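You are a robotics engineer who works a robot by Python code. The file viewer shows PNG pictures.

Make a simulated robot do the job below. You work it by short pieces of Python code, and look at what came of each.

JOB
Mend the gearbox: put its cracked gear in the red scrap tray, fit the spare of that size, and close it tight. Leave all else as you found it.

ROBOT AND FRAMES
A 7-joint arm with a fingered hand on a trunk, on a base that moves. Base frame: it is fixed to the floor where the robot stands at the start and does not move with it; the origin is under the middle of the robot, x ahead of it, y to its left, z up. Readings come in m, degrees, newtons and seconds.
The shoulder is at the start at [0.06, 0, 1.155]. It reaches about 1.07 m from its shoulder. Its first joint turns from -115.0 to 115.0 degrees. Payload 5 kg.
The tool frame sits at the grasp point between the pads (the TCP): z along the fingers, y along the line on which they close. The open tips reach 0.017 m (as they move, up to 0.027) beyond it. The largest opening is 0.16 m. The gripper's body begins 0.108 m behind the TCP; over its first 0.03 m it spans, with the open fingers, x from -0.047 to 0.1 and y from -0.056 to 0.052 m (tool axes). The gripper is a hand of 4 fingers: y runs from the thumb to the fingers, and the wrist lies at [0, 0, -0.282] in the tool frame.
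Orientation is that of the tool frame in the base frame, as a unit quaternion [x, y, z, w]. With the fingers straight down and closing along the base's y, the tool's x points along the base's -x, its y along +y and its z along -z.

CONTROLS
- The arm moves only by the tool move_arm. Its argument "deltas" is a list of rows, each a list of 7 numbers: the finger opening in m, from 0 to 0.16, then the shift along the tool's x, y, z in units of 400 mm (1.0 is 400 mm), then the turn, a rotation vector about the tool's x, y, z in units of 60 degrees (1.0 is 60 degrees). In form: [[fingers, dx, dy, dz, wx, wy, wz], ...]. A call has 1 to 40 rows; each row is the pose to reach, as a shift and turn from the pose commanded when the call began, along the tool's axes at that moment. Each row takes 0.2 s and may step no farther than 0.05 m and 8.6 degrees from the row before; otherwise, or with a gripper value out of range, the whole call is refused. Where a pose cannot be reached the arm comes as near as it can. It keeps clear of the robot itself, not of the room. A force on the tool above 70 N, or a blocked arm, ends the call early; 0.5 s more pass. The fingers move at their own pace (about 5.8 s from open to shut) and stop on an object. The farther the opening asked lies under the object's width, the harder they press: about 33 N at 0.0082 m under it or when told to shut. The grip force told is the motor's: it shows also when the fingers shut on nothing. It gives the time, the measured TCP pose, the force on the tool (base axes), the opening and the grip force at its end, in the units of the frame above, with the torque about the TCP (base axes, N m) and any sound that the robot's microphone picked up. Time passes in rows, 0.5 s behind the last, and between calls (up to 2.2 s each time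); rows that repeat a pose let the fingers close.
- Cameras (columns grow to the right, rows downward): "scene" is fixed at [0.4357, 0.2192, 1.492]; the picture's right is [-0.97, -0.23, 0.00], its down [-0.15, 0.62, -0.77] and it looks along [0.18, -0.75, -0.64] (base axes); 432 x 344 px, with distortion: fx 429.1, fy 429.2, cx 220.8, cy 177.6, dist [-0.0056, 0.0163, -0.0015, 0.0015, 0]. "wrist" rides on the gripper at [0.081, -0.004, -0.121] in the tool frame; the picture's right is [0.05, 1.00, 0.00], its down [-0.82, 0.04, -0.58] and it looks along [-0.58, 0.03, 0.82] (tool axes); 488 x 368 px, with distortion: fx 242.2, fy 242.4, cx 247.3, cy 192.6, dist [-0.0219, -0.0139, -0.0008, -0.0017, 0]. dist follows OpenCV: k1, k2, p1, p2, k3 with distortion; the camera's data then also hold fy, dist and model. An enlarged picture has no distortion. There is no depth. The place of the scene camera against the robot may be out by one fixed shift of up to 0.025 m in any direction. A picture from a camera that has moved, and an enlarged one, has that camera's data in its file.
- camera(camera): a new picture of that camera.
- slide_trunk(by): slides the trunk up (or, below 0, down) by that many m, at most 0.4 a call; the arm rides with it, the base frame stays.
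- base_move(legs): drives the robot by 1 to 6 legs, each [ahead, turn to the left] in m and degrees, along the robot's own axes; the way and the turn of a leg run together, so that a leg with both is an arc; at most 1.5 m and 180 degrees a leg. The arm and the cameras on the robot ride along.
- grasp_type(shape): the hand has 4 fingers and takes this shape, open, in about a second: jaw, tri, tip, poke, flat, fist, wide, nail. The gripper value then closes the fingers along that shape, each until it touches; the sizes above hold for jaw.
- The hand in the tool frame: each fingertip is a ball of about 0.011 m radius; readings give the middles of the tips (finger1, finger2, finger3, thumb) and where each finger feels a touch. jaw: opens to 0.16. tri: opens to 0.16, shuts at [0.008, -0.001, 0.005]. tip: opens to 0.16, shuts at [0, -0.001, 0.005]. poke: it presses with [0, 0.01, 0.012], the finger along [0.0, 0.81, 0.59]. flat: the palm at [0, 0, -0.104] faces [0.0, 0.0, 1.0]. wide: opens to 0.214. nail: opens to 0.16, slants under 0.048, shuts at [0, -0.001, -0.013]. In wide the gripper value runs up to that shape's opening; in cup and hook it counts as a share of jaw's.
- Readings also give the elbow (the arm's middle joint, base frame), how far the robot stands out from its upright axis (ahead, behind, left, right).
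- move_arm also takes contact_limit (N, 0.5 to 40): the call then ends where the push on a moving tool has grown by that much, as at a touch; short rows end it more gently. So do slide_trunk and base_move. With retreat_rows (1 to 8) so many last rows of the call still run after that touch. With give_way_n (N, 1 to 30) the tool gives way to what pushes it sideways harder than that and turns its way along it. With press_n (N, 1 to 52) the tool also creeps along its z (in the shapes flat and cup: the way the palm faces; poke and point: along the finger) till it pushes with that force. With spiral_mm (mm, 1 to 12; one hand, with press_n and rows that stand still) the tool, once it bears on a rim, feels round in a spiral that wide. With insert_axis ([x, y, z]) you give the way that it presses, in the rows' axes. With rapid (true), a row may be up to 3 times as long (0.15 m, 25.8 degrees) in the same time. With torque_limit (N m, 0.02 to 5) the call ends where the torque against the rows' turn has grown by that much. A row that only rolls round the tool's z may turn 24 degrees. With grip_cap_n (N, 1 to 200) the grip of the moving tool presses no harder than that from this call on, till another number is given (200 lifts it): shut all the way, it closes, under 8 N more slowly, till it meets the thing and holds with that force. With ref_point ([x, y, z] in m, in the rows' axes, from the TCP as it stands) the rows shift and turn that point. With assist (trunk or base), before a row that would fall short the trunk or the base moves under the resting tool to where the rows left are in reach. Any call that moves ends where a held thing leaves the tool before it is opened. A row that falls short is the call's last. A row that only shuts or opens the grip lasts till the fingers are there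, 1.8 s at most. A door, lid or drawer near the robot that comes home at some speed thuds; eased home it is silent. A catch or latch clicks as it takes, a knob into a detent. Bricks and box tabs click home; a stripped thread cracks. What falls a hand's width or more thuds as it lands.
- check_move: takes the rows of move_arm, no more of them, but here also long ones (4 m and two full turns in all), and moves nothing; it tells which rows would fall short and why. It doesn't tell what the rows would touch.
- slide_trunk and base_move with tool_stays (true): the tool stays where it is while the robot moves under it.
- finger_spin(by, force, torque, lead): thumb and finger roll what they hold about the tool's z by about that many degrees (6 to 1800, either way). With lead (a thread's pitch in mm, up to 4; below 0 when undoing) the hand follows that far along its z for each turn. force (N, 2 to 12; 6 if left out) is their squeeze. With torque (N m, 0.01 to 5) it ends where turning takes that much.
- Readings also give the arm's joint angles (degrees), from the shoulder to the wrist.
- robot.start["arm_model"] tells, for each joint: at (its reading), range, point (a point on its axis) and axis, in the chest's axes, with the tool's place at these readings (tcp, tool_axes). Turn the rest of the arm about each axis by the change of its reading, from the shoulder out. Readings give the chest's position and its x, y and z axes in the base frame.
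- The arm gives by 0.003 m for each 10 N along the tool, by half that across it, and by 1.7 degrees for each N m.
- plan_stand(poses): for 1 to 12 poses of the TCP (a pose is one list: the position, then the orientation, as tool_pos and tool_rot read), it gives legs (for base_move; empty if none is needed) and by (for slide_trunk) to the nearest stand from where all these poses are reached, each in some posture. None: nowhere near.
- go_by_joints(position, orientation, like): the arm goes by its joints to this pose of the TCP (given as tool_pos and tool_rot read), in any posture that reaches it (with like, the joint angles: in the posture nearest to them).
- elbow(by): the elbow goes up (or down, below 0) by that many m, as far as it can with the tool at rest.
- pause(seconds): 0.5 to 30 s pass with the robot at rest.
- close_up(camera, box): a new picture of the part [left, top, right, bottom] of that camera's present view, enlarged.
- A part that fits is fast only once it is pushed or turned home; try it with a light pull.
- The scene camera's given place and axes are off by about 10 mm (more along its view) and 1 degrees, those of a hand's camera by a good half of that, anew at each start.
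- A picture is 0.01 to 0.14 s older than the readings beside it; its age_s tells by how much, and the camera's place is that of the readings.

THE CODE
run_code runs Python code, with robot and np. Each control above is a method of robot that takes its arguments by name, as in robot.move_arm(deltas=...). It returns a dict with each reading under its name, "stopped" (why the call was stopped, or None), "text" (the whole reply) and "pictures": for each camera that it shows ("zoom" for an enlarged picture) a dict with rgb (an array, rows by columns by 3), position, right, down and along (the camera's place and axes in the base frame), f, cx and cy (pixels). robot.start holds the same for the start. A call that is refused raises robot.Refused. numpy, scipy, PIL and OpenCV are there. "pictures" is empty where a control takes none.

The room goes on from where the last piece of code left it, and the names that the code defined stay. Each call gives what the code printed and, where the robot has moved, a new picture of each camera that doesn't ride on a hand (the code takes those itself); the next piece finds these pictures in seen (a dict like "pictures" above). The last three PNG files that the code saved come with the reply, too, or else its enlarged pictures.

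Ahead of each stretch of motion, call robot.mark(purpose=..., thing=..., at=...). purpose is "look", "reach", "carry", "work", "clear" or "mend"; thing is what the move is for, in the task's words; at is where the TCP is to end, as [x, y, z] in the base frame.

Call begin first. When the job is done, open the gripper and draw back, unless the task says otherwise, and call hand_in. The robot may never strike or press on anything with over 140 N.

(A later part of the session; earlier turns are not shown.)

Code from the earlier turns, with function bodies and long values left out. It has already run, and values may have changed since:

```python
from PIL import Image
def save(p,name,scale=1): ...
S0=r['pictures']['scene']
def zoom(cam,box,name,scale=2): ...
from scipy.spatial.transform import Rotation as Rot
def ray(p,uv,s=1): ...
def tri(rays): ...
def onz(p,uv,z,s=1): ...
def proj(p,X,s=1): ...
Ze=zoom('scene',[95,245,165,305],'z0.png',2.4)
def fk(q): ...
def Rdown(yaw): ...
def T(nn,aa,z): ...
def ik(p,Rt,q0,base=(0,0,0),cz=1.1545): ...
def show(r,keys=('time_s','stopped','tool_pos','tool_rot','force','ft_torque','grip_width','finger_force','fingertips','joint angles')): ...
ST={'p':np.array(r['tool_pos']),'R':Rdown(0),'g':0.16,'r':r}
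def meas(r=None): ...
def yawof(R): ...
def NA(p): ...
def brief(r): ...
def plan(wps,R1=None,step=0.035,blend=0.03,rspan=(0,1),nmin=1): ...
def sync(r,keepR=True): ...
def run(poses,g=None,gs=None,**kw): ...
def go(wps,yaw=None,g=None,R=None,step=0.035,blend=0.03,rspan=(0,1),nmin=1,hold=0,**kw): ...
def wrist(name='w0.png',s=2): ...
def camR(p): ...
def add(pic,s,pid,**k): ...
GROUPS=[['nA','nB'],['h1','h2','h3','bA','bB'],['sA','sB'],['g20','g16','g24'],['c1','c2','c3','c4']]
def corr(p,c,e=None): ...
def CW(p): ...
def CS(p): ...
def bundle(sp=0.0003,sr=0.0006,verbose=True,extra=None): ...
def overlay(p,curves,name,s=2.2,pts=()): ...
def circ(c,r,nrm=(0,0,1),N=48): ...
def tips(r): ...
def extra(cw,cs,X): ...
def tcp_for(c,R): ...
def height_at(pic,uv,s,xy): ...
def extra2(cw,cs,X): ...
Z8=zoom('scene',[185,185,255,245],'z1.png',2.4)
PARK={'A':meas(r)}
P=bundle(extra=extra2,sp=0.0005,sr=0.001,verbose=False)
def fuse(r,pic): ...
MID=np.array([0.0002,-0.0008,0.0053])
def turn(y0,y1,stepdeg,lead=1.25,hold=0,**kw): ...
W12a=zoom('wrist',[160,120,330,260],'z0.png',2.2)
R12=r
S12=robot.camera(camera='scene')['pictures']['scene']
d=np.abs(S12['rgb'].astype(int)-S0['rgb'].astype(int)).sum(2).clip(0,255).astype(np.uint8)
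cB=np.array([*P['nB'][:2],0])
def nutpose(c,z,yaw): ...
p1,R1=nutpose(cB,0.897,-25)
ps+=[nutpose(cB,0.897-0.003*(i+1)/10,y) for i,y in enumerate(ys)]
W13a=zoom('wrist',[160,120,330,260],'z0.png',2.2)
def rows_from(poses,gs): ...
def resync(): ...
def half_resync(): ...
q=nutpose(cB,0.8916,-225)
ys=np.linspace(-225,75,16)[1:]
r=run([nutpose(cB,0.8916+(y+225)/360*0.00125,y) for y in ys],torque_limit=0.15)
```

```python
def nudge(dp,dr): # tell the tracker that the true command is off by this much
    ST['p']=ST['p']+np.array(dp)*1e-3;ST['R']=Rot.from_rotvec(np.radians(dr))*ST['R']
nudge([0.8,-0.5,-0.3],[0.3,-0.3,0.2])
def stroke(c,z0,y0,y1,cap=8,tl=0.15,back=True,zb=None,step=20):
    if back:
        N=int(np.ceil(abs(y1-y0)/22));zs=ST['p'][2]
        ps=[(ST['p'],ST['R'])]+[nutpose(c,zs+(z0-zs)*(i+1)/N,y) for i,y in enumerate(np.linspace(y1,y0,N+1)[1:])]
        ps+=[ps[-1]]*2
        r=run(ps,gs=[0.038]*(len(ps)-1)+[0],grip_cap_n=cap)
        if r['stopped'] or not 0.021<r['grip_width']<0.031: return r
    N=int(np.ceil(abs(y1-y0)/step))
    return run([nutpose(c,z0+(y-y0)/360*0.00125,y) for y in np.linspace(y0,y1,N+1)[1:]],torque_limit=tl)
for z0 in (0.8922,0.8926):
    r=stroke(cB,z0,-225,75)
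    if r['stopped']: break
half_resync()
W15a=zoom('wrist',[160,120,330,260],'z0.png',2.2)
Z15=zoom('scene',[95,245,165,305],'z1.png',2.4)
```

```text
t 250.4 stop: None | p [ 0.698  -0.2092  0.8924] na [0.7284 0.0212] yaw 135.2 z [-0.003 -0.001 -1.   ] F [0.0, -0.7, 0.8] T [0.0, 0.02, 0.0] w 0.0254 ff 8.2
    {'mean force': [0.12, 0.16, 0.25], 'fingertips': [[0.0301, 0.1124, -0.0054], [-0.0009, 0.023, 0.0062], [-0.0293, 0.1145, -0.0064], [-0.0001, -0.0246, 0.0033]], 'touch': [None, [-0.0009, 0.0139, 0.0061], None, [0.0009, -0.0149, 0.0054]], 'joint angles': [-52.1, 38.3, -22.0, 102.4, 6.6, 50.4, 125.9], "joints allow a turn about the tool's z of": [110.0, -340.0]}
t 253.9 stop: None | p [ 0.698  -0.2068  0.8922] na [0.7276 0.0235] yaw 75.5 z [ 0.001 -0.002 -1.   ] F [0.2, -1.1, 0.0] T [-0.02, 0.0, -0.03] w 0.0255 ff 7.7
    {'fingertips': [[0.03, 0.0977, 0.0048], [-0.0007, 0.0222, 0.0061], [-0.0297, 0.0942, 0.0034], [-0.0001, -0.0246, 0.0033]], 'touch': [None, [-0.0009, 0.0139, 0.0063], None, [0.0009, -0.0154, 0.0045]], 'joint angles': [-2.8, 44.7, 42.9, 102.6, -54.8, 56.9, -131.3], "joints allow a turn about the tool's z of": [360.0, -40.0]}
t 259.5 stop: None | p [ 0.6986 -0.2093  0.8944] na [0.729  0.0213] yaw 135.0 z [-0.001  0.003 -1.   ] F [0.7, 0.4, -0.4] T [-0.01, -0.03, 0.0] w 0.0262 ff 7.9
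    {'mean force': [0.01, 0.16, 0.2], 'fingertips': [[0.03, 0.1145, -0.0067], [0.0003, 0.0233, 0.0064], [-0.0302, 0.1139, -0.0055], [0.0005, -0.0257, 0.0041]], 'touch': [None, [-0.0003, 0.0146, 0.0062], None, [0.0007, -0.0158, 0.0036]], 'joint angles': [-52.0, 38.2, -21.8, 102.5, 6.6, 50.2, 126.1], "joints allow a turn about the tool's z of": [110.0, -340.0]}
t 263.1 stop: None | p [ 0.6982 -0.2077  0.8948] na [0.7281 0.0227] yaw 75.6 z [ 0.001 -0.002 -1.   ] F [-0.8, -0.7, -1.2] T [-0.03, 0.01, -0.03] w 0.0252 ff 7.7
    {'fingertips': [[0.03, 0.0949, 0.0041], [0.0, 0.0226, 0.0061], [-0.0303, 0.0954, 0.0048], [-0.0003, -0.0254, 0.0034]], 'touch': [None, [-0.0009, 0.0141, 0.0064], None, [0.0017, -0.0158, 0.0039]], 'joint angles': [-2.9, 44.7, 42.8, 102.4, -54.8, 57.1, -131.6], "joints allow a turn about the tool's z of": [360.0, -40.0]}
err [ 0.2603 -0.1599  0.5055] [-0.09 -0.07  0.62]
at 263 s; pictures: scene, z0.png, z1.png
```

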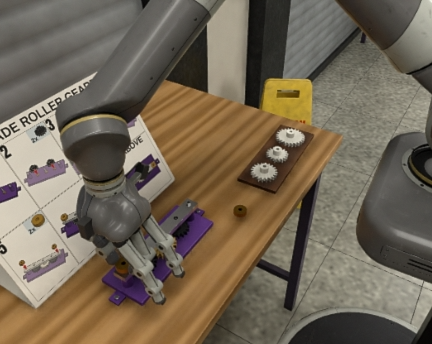

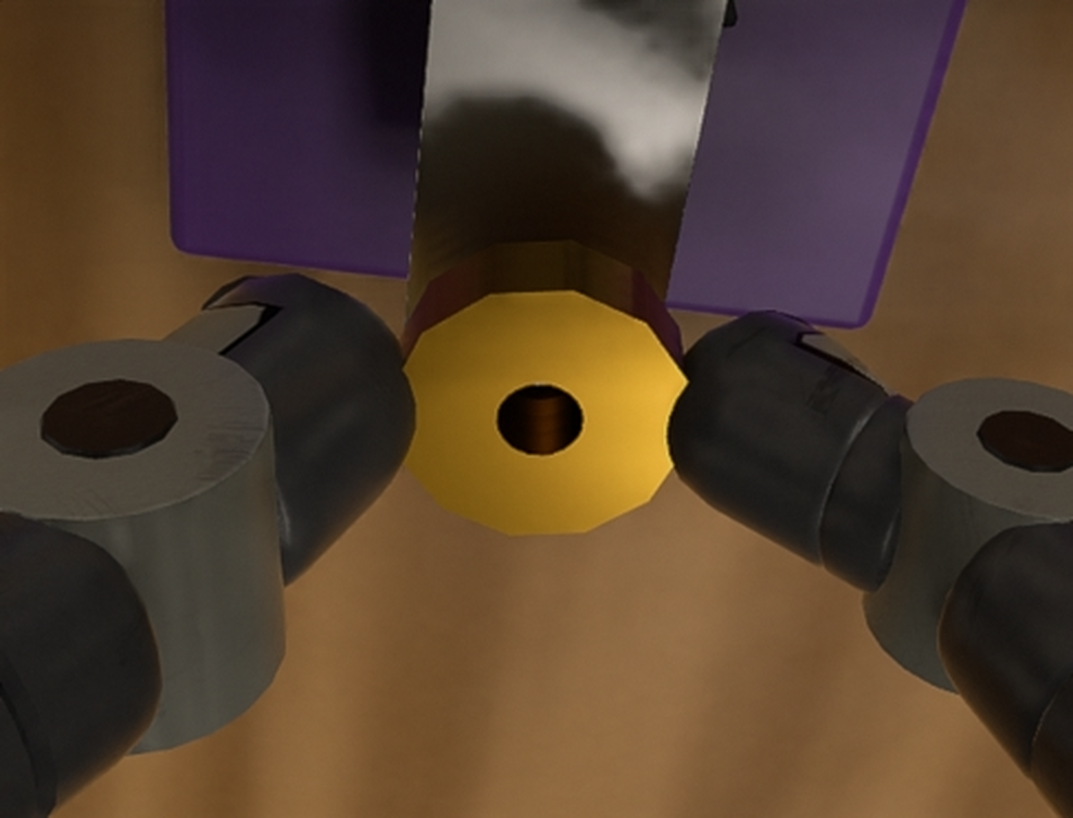

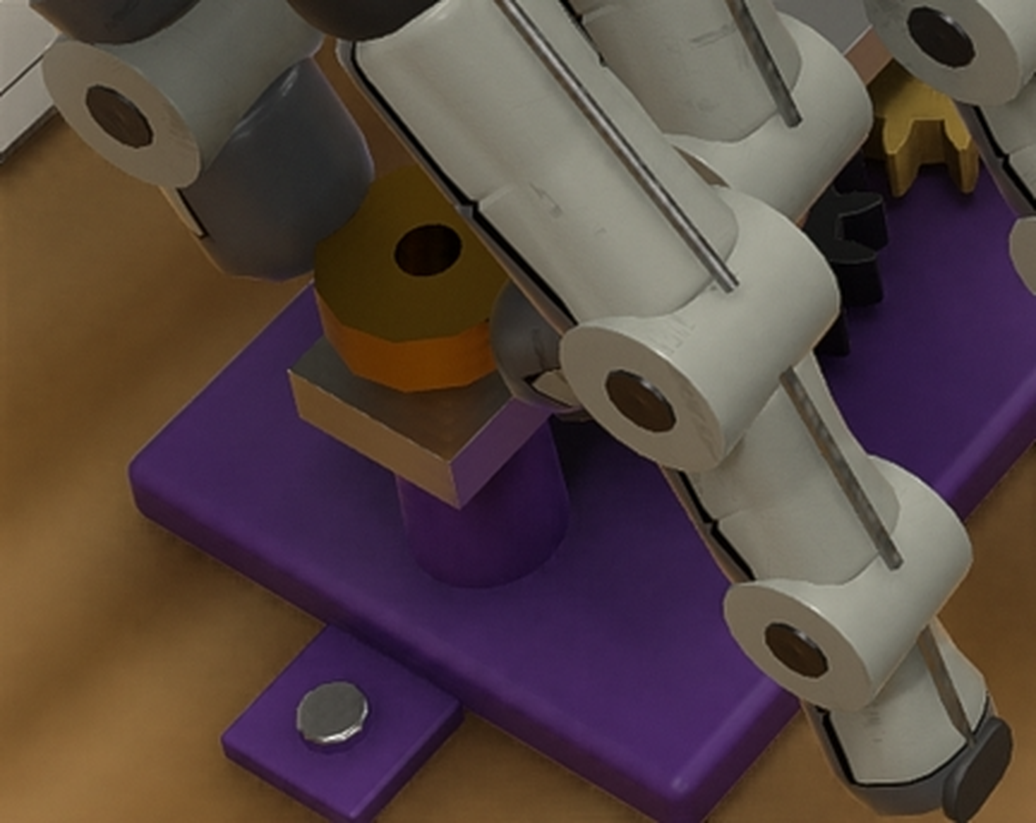

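```python
print(height_at(CS(Z15),(428,249.5),2.4,P['nB']))
r=stroke(cB,0.8924,-225,75)
if not r['stopped']:
    p0=ST['p'].copy()
    r=run([(p0+[0,0,d],ST['R']) for d in (0.001,0.002,0.0035,0.006,0.009)],contact_limit=3)
W16a=zoom('wrist',[160,120,330,260],'z0.png',2.2)
Z16=zoom('scene',[95,245,165,305],'z1.png',2.4)
```

```text
[ 0.6982 -0.208   0.891 ]
t 268.8 stop: None | p [ 0.6978 -0.2092  0.892 ] na [0.7282 0.0211] yaw 135.1 z [-0.004 -0.005 -1.   ] F [0.1, 0.1, 0.0] T [-0.01, -0.01, -0.01] w 0.026 ff 8.3
    {'mean force': [0.19, 0.0, 0.15], 'fingertips': [[0.0299, 0.1145, -0.0052], [0.0, 0.0226, 0.0061], [-0.0299, 0.1139, -0.0061], [0.0001, -0.0251, 0.0041]], 'touch': [None, [0.0003, 0.0134, 0.0063], None, [-0.001, -0.0157, 0.0041]], 'joint angles': [-51.4, 38.1, -20.8, 102.4, 5.3, 50.2, 127.3], "joints allow a turn about the tool's z of": [110.0, -340.0]}
t 272.3 stop: None | p [ 0.6974 -0.2063  0.8947] na [0.7269 0.0237] yaw 75.6 z [ 0.001 -0.004 -1.   ] F [0.3, -0.6, 0.0] T [-0.01, -0.01, 0.02] w 0.0251 ff 8.3
    {'fingertips': [[0.0296, 0.0946, 0.0047], [0.0, 0.0226, 0.0061], [-0.03, 0.0947, 0.0053], [0.0001, -0.0251, 0.0041]], 'touch': [None, [0.0014, 0.0136, 0.0058], None, [-0.0009, -0.0144, 0.0046]], 'joint angles': [-2.6, 45.0, 43.5, 102.2, -55.6, 58.0, -131.4], "joints allow a turn about the tool's z of": [360.0, -40.0]}
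t 273.9 stop: None | p [ 0.6967 -0.208   0.903 ] na [0.7268 0.0219] yaw 75.3 z [-0.002 -0.004 -1.   ] F [0.0, 1.0, -0.6] T [0.0, 0.03, -0.03] w 0.0251 ff 8.2
    {'fingertips': [[0.0296, 0.0946, 0.0047], [0.0, 0.0226, 0.0061], [-0.03, 0.0947, 0.0053], [0.0001, -0.0251, 0.0041]], 'touch': [None, [0.0017, 0.0135, 0.0063], None, [-0.0013, -0.0153, 0.0035]], 'joint angles': [-2.2, 44.1, 44.0, 102.3, -55.0, 58.7, -131.8], "joints allow a turn about the tool's z of": [360.0, -40.0]}
at 274 s; pictures: scene, z0.png, z1.png
```

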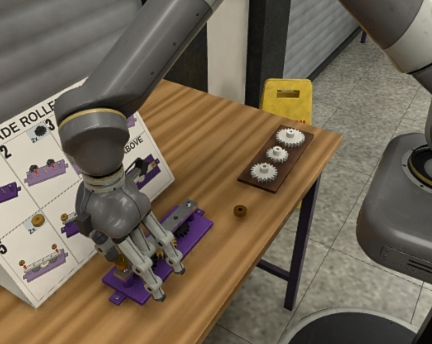

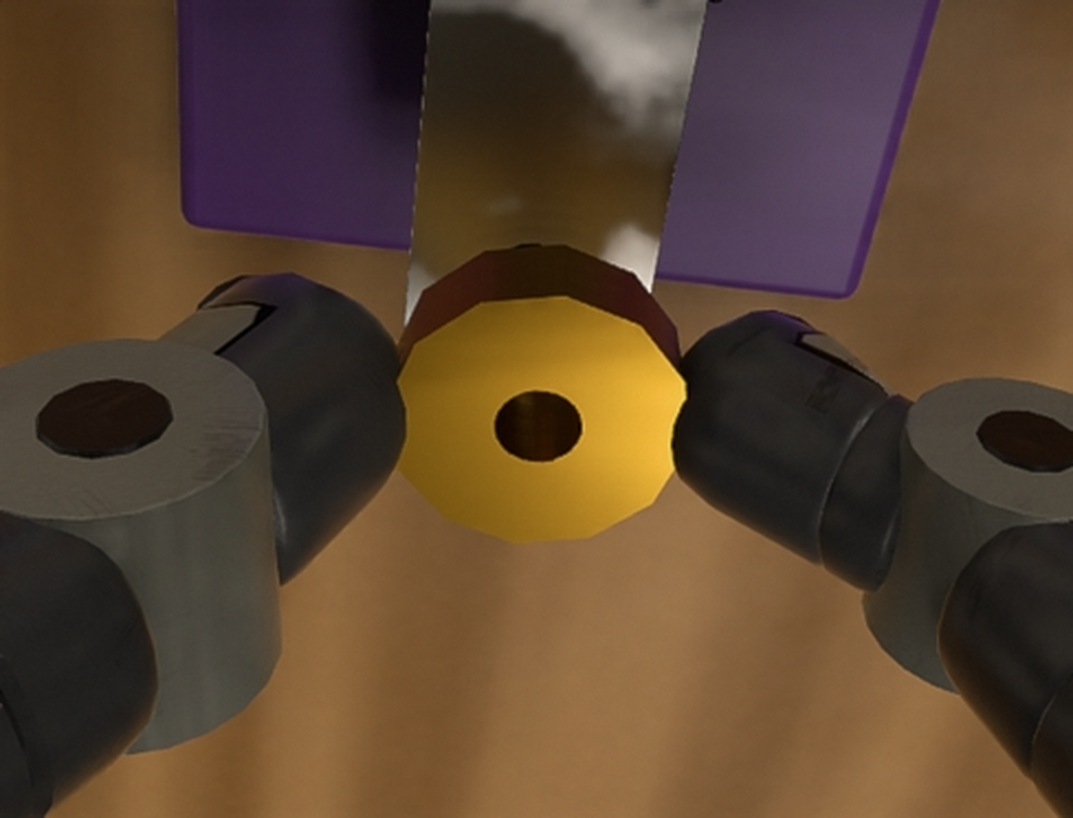

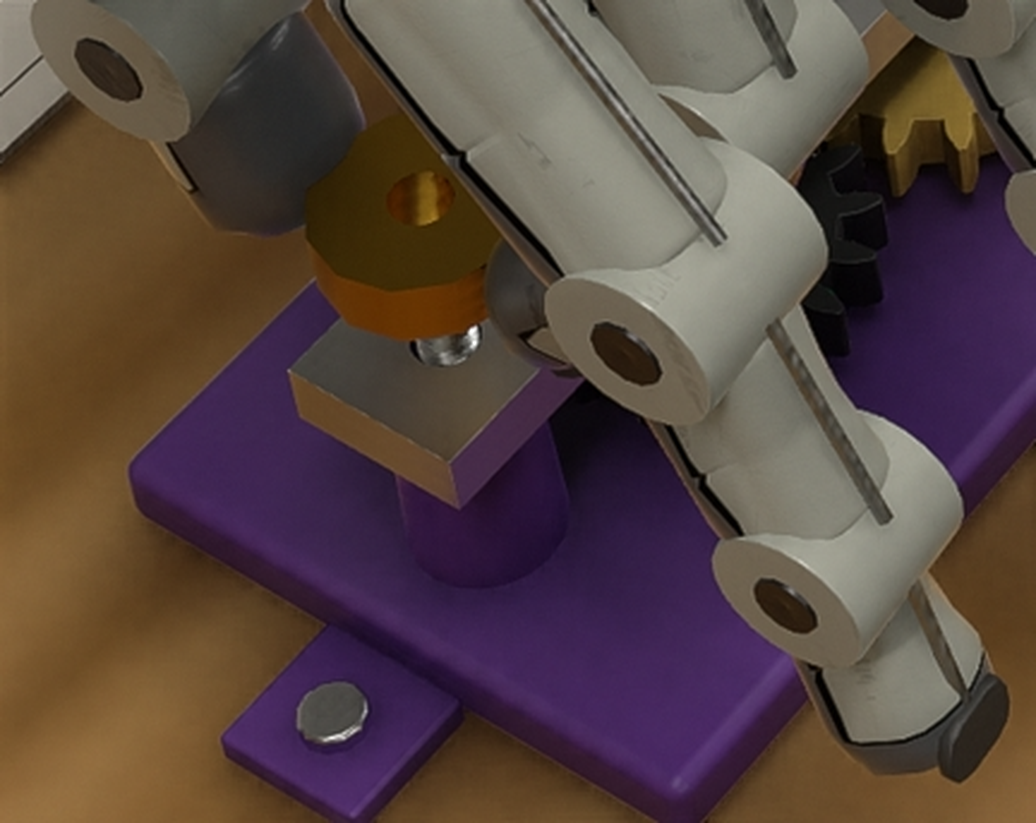

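```python
parkB=T(.607,-.103,0.8387)
robot.mark(purpose='carry',thing='second thumb nut',at=parkB.tolist())
r=go([ST['p']+[0,0,0.012],parkB+[0,0,0.07],parkB+[0,0,0.006]],yaw=20,step=0.022,rspan=(0.05,0.9))
p0=ST['p'].copy()
r=run([(p0-[0,0,d],ST['R']) for d in (0.002,0.0035,0.005,0.0065,0.008,0.0095)],contact_limit=2.5)
R17=r
W17a=zoom('wrist',[160,120,330,260],'z0.png',2.2)
Z17=zoom('scene',[95,245,165,305],'z1.png',2.4)
```

```text
t 277.2 stop: None | p [ 0.5459 -0.2899  0.8452] na [ 0.6094 -0.1033] yaw 20.5 z [-0.004  0.001 -1.   ] F [-0.1, -0.3, -1.2] T [-0.01, 0.0, 0.0] w 0.0251 ff 8.9
    {'fingertips': [[0.0296, 0.0946, 0.0047], [0.0, 0.0226, 0.0061], [-0.03, 0.0947, 0.0053], [0.0001, -0.0251, 0.0041]], 'touch': [None, [0.0023, 0.0144, 0.006], None, [-0.0006, -0.0159, 0.0035]], 'joint angles': [-2.9, 30.6, 30.8, 133.2, -45.3, 29.0, -67.8], "joints allow a turn about the tool's z of": [360.0, -120.0]}
t 278.9 stop: stopped in row 6: the force on the tool changed by as much as was asked; the commanded pose now lies on the row's line, as far along as the tool got | p [ 0.5439 -0.2904  0.8387] na [ 0.6077 -0.1044] yaw 20.5 z [-0.004 -0.001 -1.   ] F [-0.2, 0.0, -1.0] T [-0.04, 0.01, -0.05] w 0.0253 ff 7.6
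    {'fingertips': [[0.0296, 0.0946, 0.0047], [0.0, 0.0226, 0.0061], [-0.03, 0.0947, 0.0053], [0.0007, -0.0252, 0.0034]], 'touch': [None, [0.0014, 0.015, 0.0061], None, [-0.0016, -0.0156, 0.005]], 'joint angles': [-4.0, 31.3, 29.7, 133.4, -46.1, 27.9, -66.4], "joints allow a turn about the tool's z of": [360.0, -120.0], 'stopped in row 6': "the force on the tool changed by as much as was asked; the commanded pose now lies on the row's line, as far along as the tool got"}
at 279 s; pictures: scene, z0.png, z1.png
```

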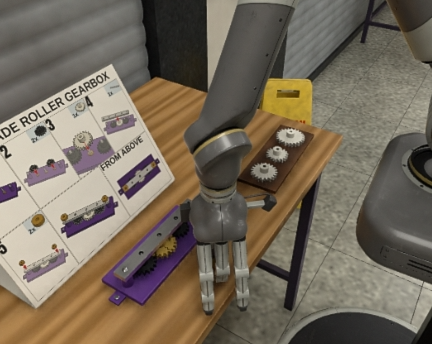

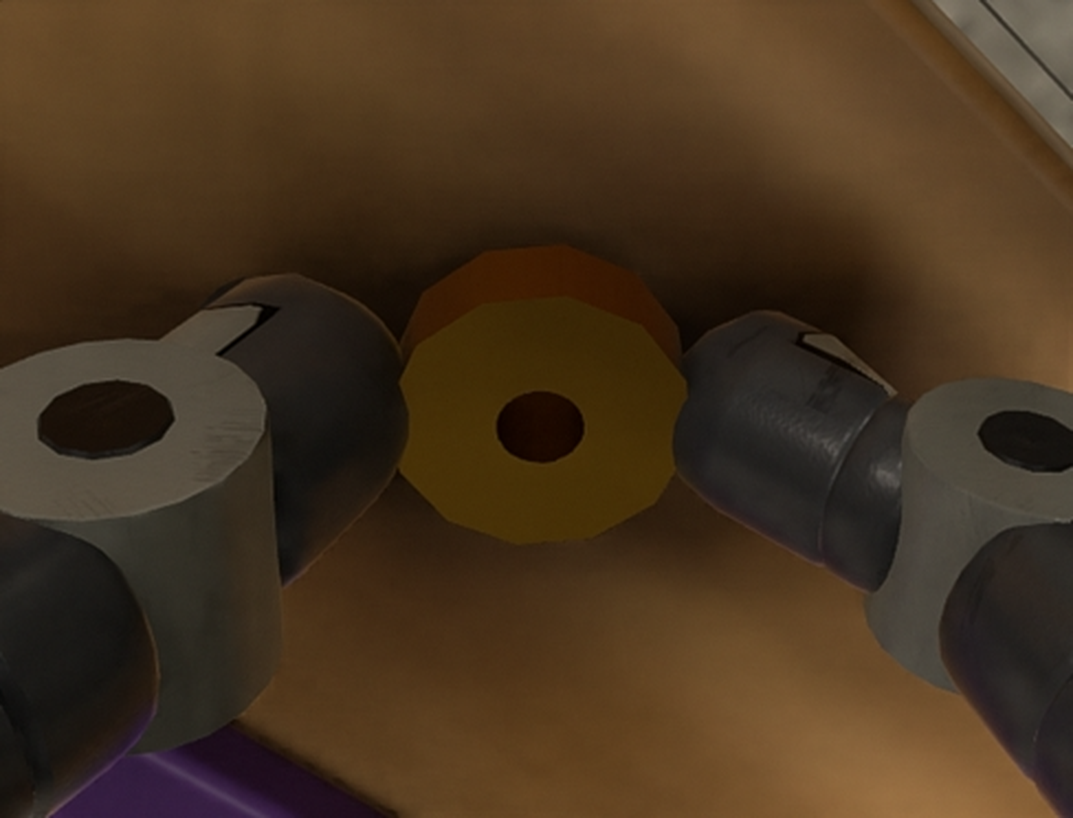

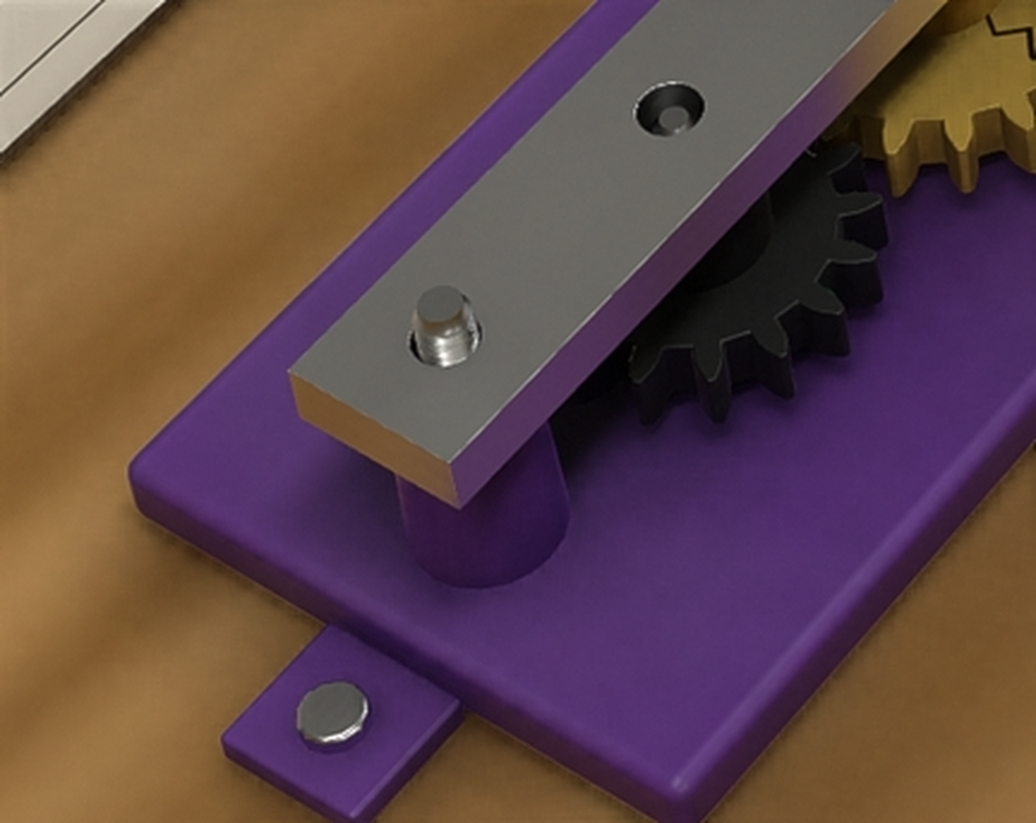

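```python
PARK['B']=meas(r)
robot.mark(purpose='clear',thing='second thumb nut',at=(ST['p']+[0,0,0.08]).tolist())
r=run([(ST['p'],ST['R'])],g=0.044)
dAB=P['nB']-P['nA'];yBar=-90-np.degrees(np.arctan2(dAB[0],dAB[1]));cM=(P['nA']+P['nB'])/2;print(yBar,cM,P['h2'])
pBar,RBar=nutpose(cM,0.8728,yBar)
robot.mark(purpose='reach',thing='gearbox cover bar',at=pBar.tolist())
ps=plan([np.r_[ST['p'][:2],0.935],np.r_[pBar[:2],0.935]],RBar,step=0.025,blend=0.04,rspan=(0.12,1))
r=run(ps,gs=[0.044]*4+[0.16]*(len(ps)-4))
r=robot.grasp_type(shape='jaw');ST['r']=r;brief(r);R18=r
W18=half_resync();save(W18,'w0.png',2)
W18a=zoom('wrist',[170,0,330,260],'z0.png',2.2)
Z18=zoom('scene',[170,190,270,280],'z1.png',2.4)
```

```text
t 280.4 stop: None | p [ 0.5439 -0.2904  0.839 ] na [ 0.6077 -0.1044] yaw 20.5 z [-0.004  0.001 -1.   ] F [0.2, 0.4, 0.5] T [0.01, 0.01, 0.04] w 0.0424 ff 0.0
    {'mean force': [0.13, 0.15, 0.01], 'fingertips': [[0.0307, 0.1248, -0.0141], [0.0006, 0.0323, 0.0063], [-0.0299, 0.1213, -0.0106], [0.0, -0.035, 0.0041]], 'joint angles': [-3.9, 31.3, 29.8, 133.3, -46.0, 27.9, -66.5], "joints allow a turn about the tool's z of": [360.0, -120.0]}
-108.74822782222554 [ 0.6661 -0.3028  0.887 ] [ 0.6661 -0.3027  0.872 ]
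t 285.3 stop: None | p [ 0.6673 -0.3025  0.9352] na [ 0.7286 -0.077 ] yaw -108.6 z [ 0.001 -0.002 -1.   ] F [-0.2, -1.3, -0.1] T [-0.01, -0.06, -0.01] w 0.1601 ff 0.0
    {'fingertips': [[0.0296, 0.1239, -0.015], [0.0002, 0.0906, 0.007], [-0.03, 0.1255, -0.0151], [0.0001, -0.0926, 0.0039]], 'joint angles': [-16.5, 26.4, 11.3, 112.6, -20.3, 48.4, 22.8], "joints allow a turn about the tool's z of": [260.0, -220.0]}
t 286.2 stop: None | p [ 0.6673 -0.3027  0.9349] na [ 0.7287 -0.0772] yaw -108.4 z [ 0.001 -0.002 -1.   ] F [0.2, -1.1, 0.1] T [-0.01, -0.01, 0.03] w 0.1601 ff 0.1
    {'fingertips': [[0.0297, 0.0916, 0.0061], [0.0002, 0.0906, 0.007], [-0.03, 0.0916, 0.0064], [0.0001, -0.0926, 0.0039]], 'joint angles': [-16.5, 26.4, 11.3, 112.6, -20.3, 48.4, 22.7]}
err [ 0.4851  1.0283 -0.2492] [-0.09 -0.07  0.36]
at 286 s; pictures: scene, w0.png, z0.png, z1.png
```

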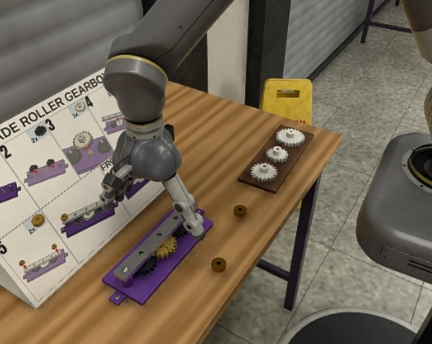

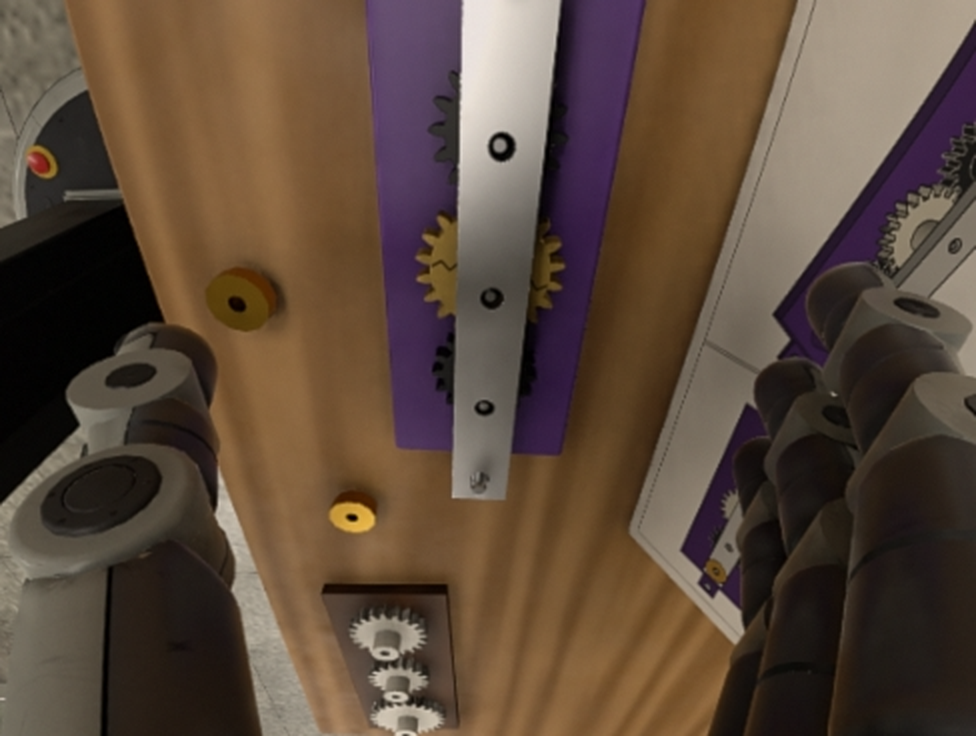

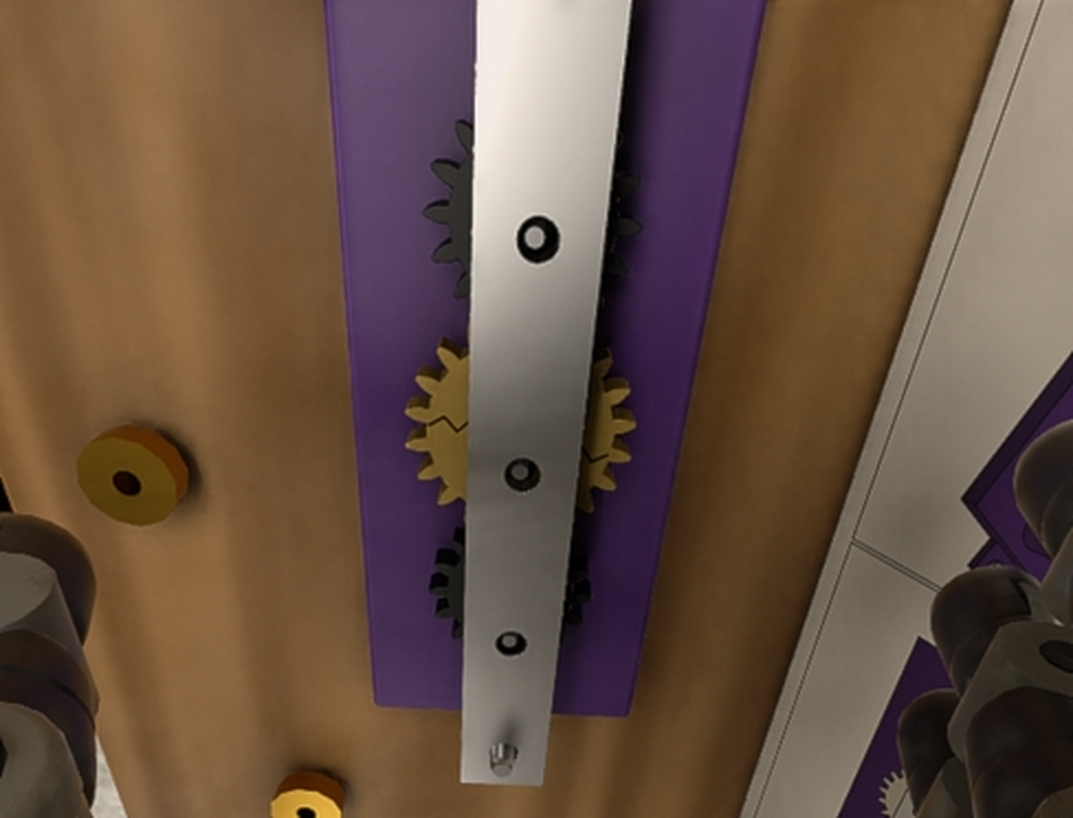

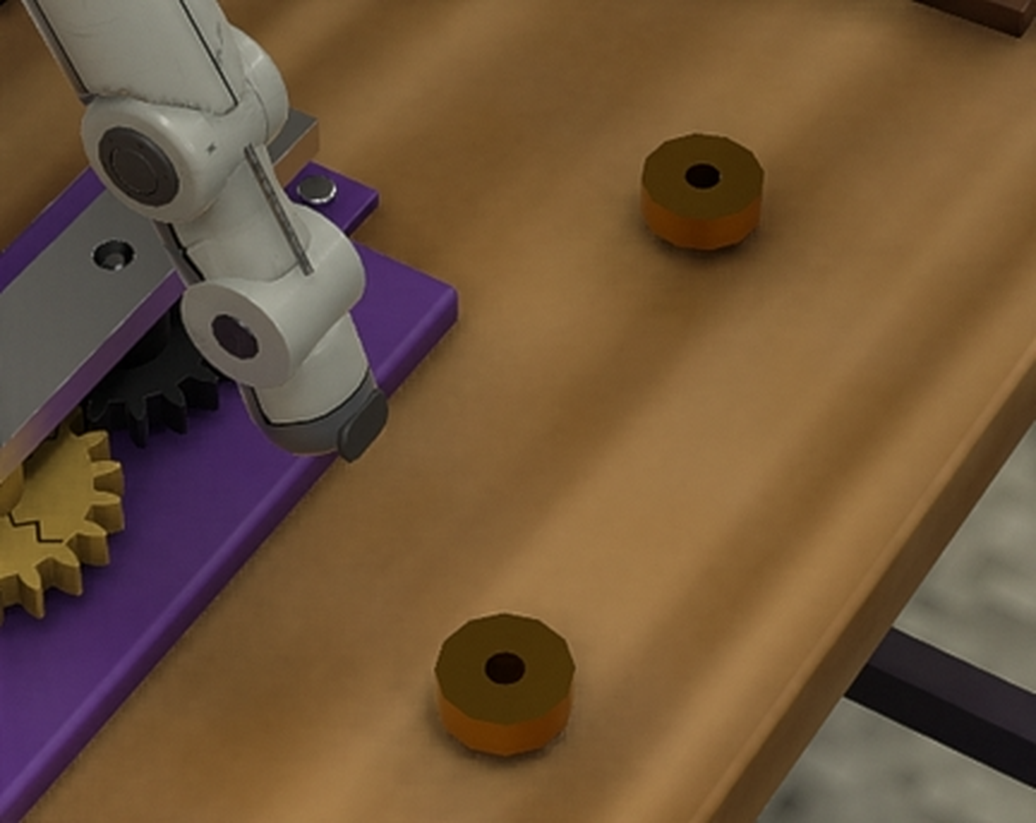

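```python
add(W18a,2.2,18,pkB=(126.5,482.5));add(W18,2,18,pkA=(352,517),g20=(385,653),g16=(395.5,697));add(Z18,2.4,'S',pkB=(504.5,667.5),pkA=(702,175.5))
GROUPS.append(['pkA','pkB'])
P=bundle(extra=extra2,sp=0.0005,sr=0.001,verbose=False);print({k:(P[k],NA(P[k])) for k in ('nA','nB','h2','pkA','pkB','g20')})
print('bar bottom',height_at(CS(Ze),(463,514),2.4,P['bB']),'studs',height_at(CS(Z17),(440,304),2.4,P['nB']),height_at(CS(Z8),(88,237),2.4,P['nA']))
nudge([0.3,0.5,0],[0,0,0.15])
pBar,RBar=nutpose(cM,0.8725,yBar)
r=go([pBar],R=RBar,g=0.038,nmin=18)
half_resync()
r=run([(pBar,RBar)]*2,g=0.0,grip_cap_n=15);R19=r
W19=half_resync();save(W19,'w0.png',2)
Z19=zoom('scene',[95,190,225,310],'z1.png',2.4)
```

```text
rms px 0.5521239035049519
w [-0.0006 -0.0042  0.0078  0.0021  0.0056 -0.0044] [0.0004 0.0005 0.0011 0.0011 0.0017 0.0023]
s [ 0.0115  0.0047 -0.0103 -0.001   0.006   0.0019] [0.0025 0.002  0.0024 0.0021 0.0027 0.0023]
big [('bB', 0, array([ 1.1, -2.7]))]
{'nA': (array([ 0.6339, -0.3975,  0.887 ]), array([ 0.7268, -0.1777,  0.887 ])), 'nB': (array([ 0.6982, -0.2078,  0.887 ]), array([0.7281, 0.0226, 0.887 ])), 'h2': (array([ 0.6661, -0.3026,  0.872 ]), array([ 0.7275, -0.0775,  0.872 ])), 'pkA': (array([ 0.5319, -0.4459,  0.8361]), array([ 0.6453, -0.2558,  0.8361])), 'pkB': (array([ 0.5442, -0.2896,  0.8361]), array([ 0.6077, -0.1035,  0.8361])), 'g20': (array([ 0.5001, -0.5861,  0.8551]), array([ 0.6592, -0.3989,  0.8551]))}
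bar bottom [ 0.6899 -0.189   0.8622] studs [ 0.6983 -0.2078  0.8799] [ 0.6337 -0.3975  0.8796]
t 292.2 stop: None | p [ 0.6684 -0.3031  0.8723] na [ 0.7298 -0.0773] yaw -108.4 z [ 0.001 -0.002 -1.   ] F [0.0, 0.6, -0.2] T [-0.02, 0.04, -0.01] w 0.0383 ff 0.0
    {'fingertips': [[0.03, 0.0281, 0.0057], [-0.0002, 0.0295, 0.0054], [-0.0304, 0.0297, 0.006], [0.0, -0.0323, 0.0044]], 'joint angles': [-17.8, 33.3, 9.8, 113.3, -19.8, 39.5, 26.8], "joints allow a turn about the tool's z of": [240.0, -230.0]}
err [ 0.8351  0.4783 -0.4492] [-0.09 -0.07  0.36]
t 293.7 stop: None | p [ 0.6682 -0.303   0.8725] na [ 0.7296 -0.0772] yaw -108.4 z [ 0.004 -0.002 -1.   ] F [-0.8, 0.0, 0.4] T [0.02, -0.05, 0.01] w 0.0236 ff 15.1
    {'mean force': [-0.09, -0.19, 0.19], 'fingertips': [[0.0303, 0.0227, 0.0057], [-0.0001, 0.0224, 0.0069], [-0.0297, 0.0221, 0.0063], [0.0, -0.0239, 0.0034]], 'touch': [[0.0298, 0.014, 0.0062], [-0.0004, 0.0136, 0.0058], [-0.0301, 0.0144, 0.0056], [-0.0002, -0.0137, 0.0042]], 'joint angles': [-17.8, 33.2, 9.8, 113.4, -19.8, 39.5, 26.8], "joints allow a turn about the tool's z of": [240.0, -230.0]}
err [ 0.7035  0.601  -0.2616] [-0.12 -0.23  0.36]
at 294 s; pictures: scene, w0.png, z1.png
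```

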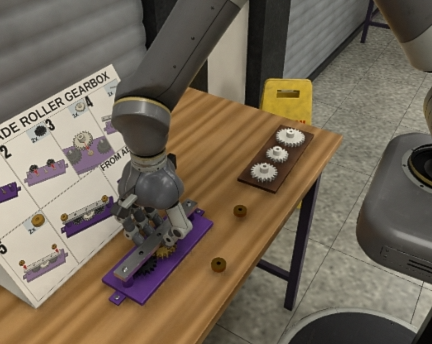

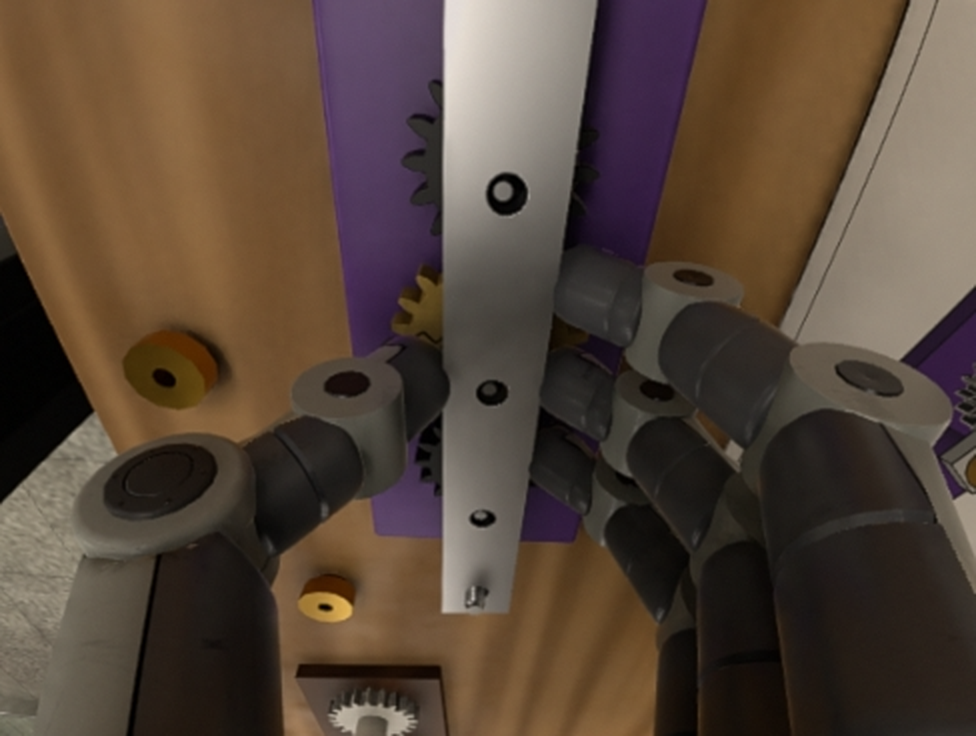

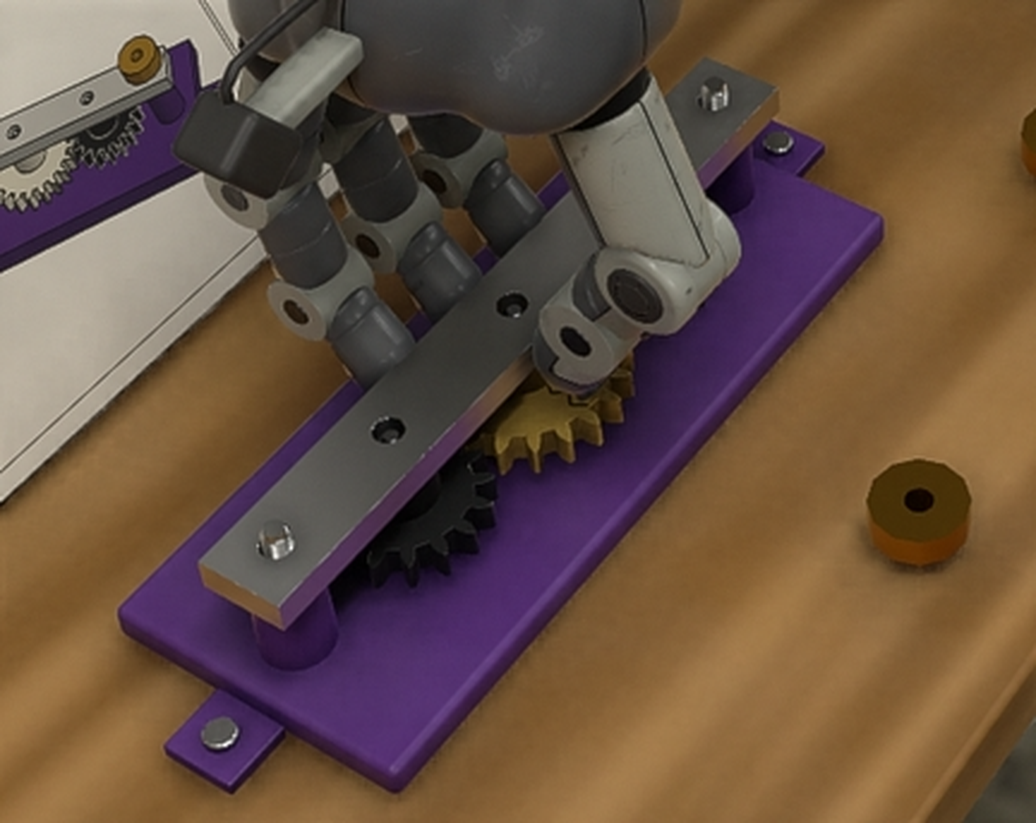

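```python
W19a=zoom('wrist',[190,70,310,320],'z0.png',2.2)
dP=P['pkB']-P['pkA'];yPk=-90-np.degrees(np.arctan2(dP[0],dP[1]));cP=(P['pkA']+P['pkB'])/2
pPk,RPk=nutpose(cP,0.8725-0.862+0.8361,yPk);print(yPk,pPk)
robot.mark(purpose='carry',thing='gearbox cover bar',at=pPk.tolist())
nudge([0.5,0.3,0],[0,0,0.1])
r=run([(pBar+[0,0,d],RBar) for d in (0.002,0.005,0.01,0.015,0.02,0.025)],contact_limit=8);R20=r
W20=half_resync();save(W20,'w0.png',2)
Z20=zoom('scene',[95,190,225,310],'z1.png',2.4)
```

```text
-94.50284482486074 [ 0.5389 -0.368   0.8466]
t 295.4 stop: None | p [ 0.666  -0.3032  0.8967] na [ 0.7276 -0.0781] yaw -108.8 z [ 0.  0. -1.] F [0.6, -0.1, -2.2] T [-0.01, -0.02, 0.01] w 0.0237 ff 14.7
    {'fingertips': [[0.0298, 0.0228, 0.0071], [0.0002, 0.0225, 0.0057], [-0.0297, 0.0221, 0.0063], [0.0, -0.0239, 0.0034]], 'touch': [[0.029, 0.014, 0.0055], [-0.0001, 0.0141, 0.0061], [-0.0291, 0.0126, 0.0061], [-0.0003, -0.0138, 0.0045]], 'joint angles': [-17.3, 30.3, 10.2, 113.5, -19.7, 42.6, 25.5], "joints allow a turn about the tool's z of": [250.0, -230.0]}
err [-1.4677 -0.9437 -0.9   ] [ 0.    0.   -0.06]
at 295 s; pictures: scene, z0.png, w0.png, z1.png
```

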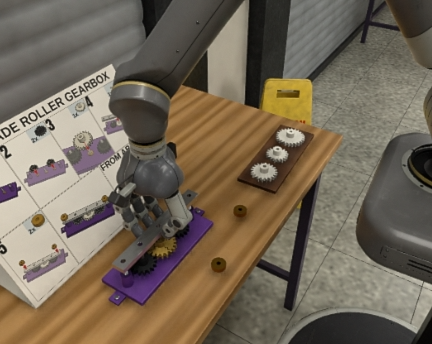

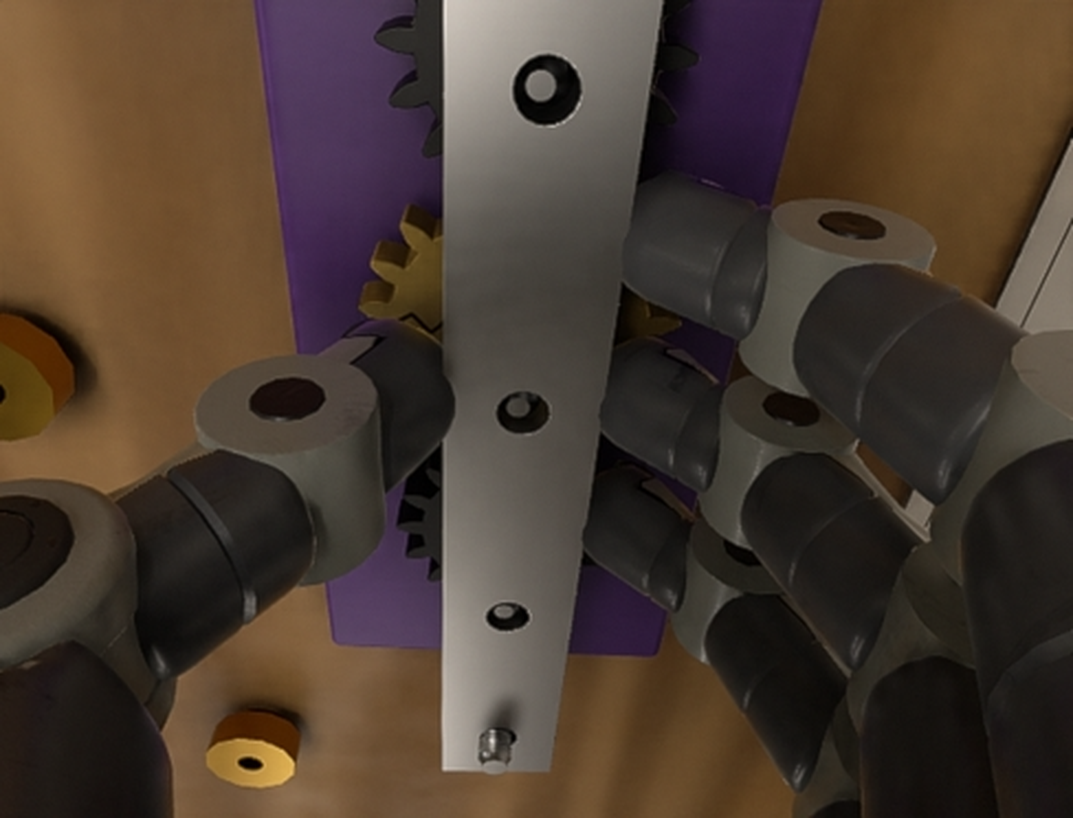

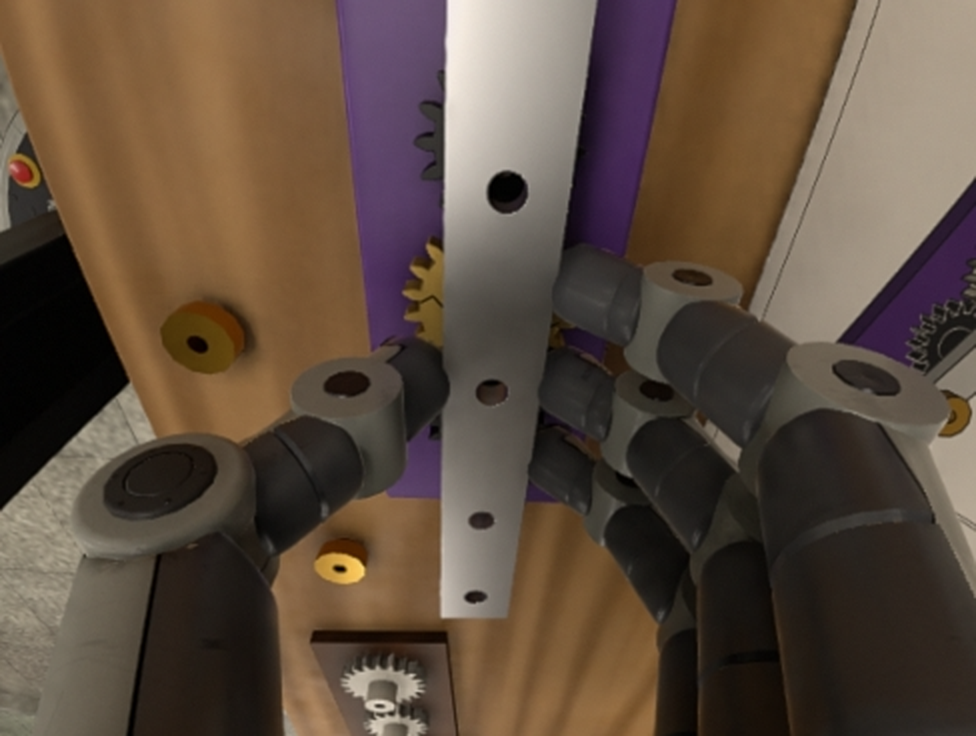

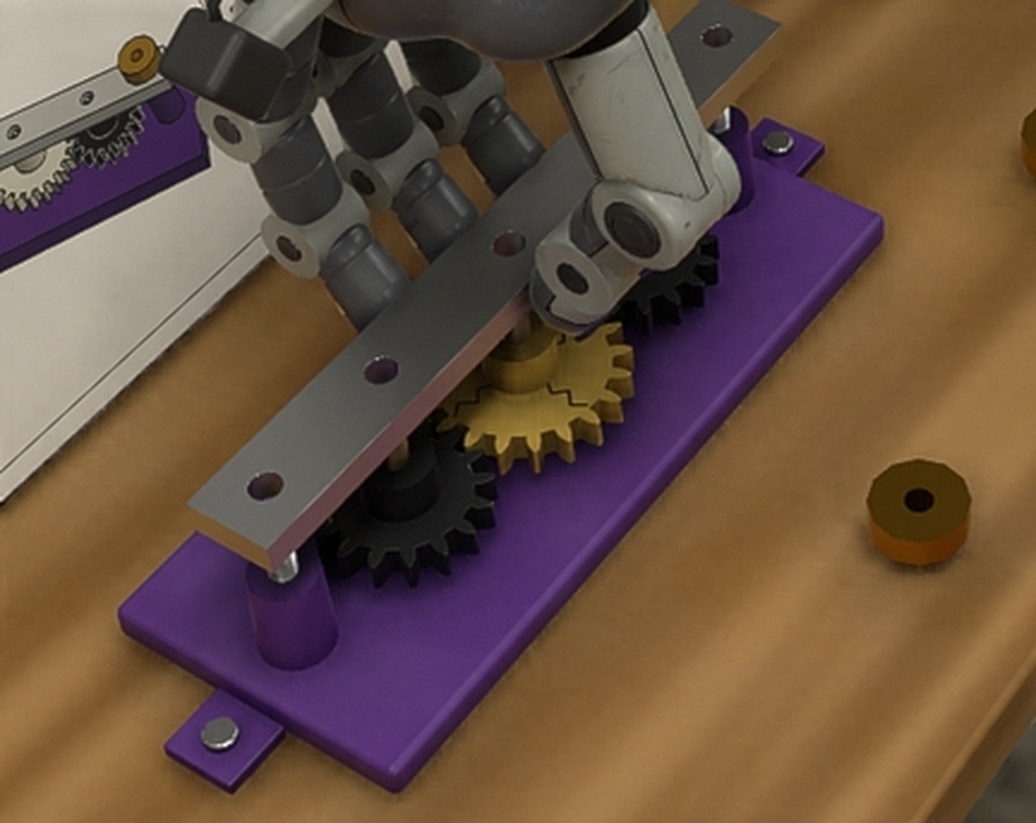

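```python
nudge([-0.7,-0.5,-0.3],[0,0,0])
r=go([np.r_[pBar[:2],0.918],np.r_[pPk[:2],0.912],pPk+[0,0,0.007]],R=RPk,step=0.018,blend=0.025,rspan=(0.1,0.85))
half_resync()
r=run([(pPk+[0,0,d],RPk) for d in (0.004,0.002,0.0005,-0.001,-0.002,-0.003)],contact_limit=3);R21=r
W21=half_resync();save(W21,'w0.png',2)
Z21=zoom('scene',[170,180,280,290],'z1.png',2.4)
```

```text
t 298.9 stop: None | p [ 0.5397 -0.3673  0.8542] na [ 0.6279 -0.1787] yaw -94.8 z [ 0.  0. -1.] F [0.3, -0.7, -1.6] T [0.0, -0.01, 0.02] w 0.0237 ff 15.4
    {'fingertips': [[0.0293, 0.0219, 0.0064], [0.0002, 0.0225, 0.0057], [-0.0297, 0.0221, 0.0063], [0.0, -0.0239, 0.0034]], 'touch': [[0.0305, 0.0135, 0.0064], [0.0005, 0.0138, 0.006], [-0.0294, 0.0138, 0.0057], [-0.0005, -0.0147, 0.0039]], 'joint angles': [-10.0, 24.1, 10.3, 136.8, -18.2, 23.0, 14.7], "joints allow a turn about the tool's z of": [270.0, -220.0]}
err [0.8799 0.7567 0.25  ] [ 0.    0.   -0.28]
t 300.8 stop: stopped in row 6: the force on the tool changed by as much as was asked; the commanded pose now lies on the row's line, as far along as the tool got | p [ 0.5399 -0.3669  0.8468] na [ 0.628  -0.1783] yaw -94.8 z [ 0.  0. -1.] F [0.8, 0.2, -1.3] T [0.04, 0.01, 0.01] w 0.0233 ff 15.0
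    {'fingertips': [[0.0293, 0.0219, 0.0064], [0.0002, 0.0225, 0.0057], [-0.0297, 0.0221, 0.0063], [0.0, -0.0239, 0.0034]], 'touch': [[0.03, 0.0129, 0.0054], [0.0006, 0.0131, 0.0061], [-0.0299, 0.0139, 0.0056], [-0.0006, -0.0149, 0.0042]], 'joint angles': [-10.5, 25.3, 9.7, 136.7, -18.3, 21.7, 15.4], "joints allow a turn about the tool's z of": [250.0, -220.0], 'stopped in row 6': "the force on the tool changed by as much as was asked; the commanded pose now lies on the row's line, as far along as the tool got"}
err [ 0.2544 -0.1711 -0.45  ] [ 0.    0.   -0.28]
at 301 s; pictures: scene, w0.png, z1.png
```

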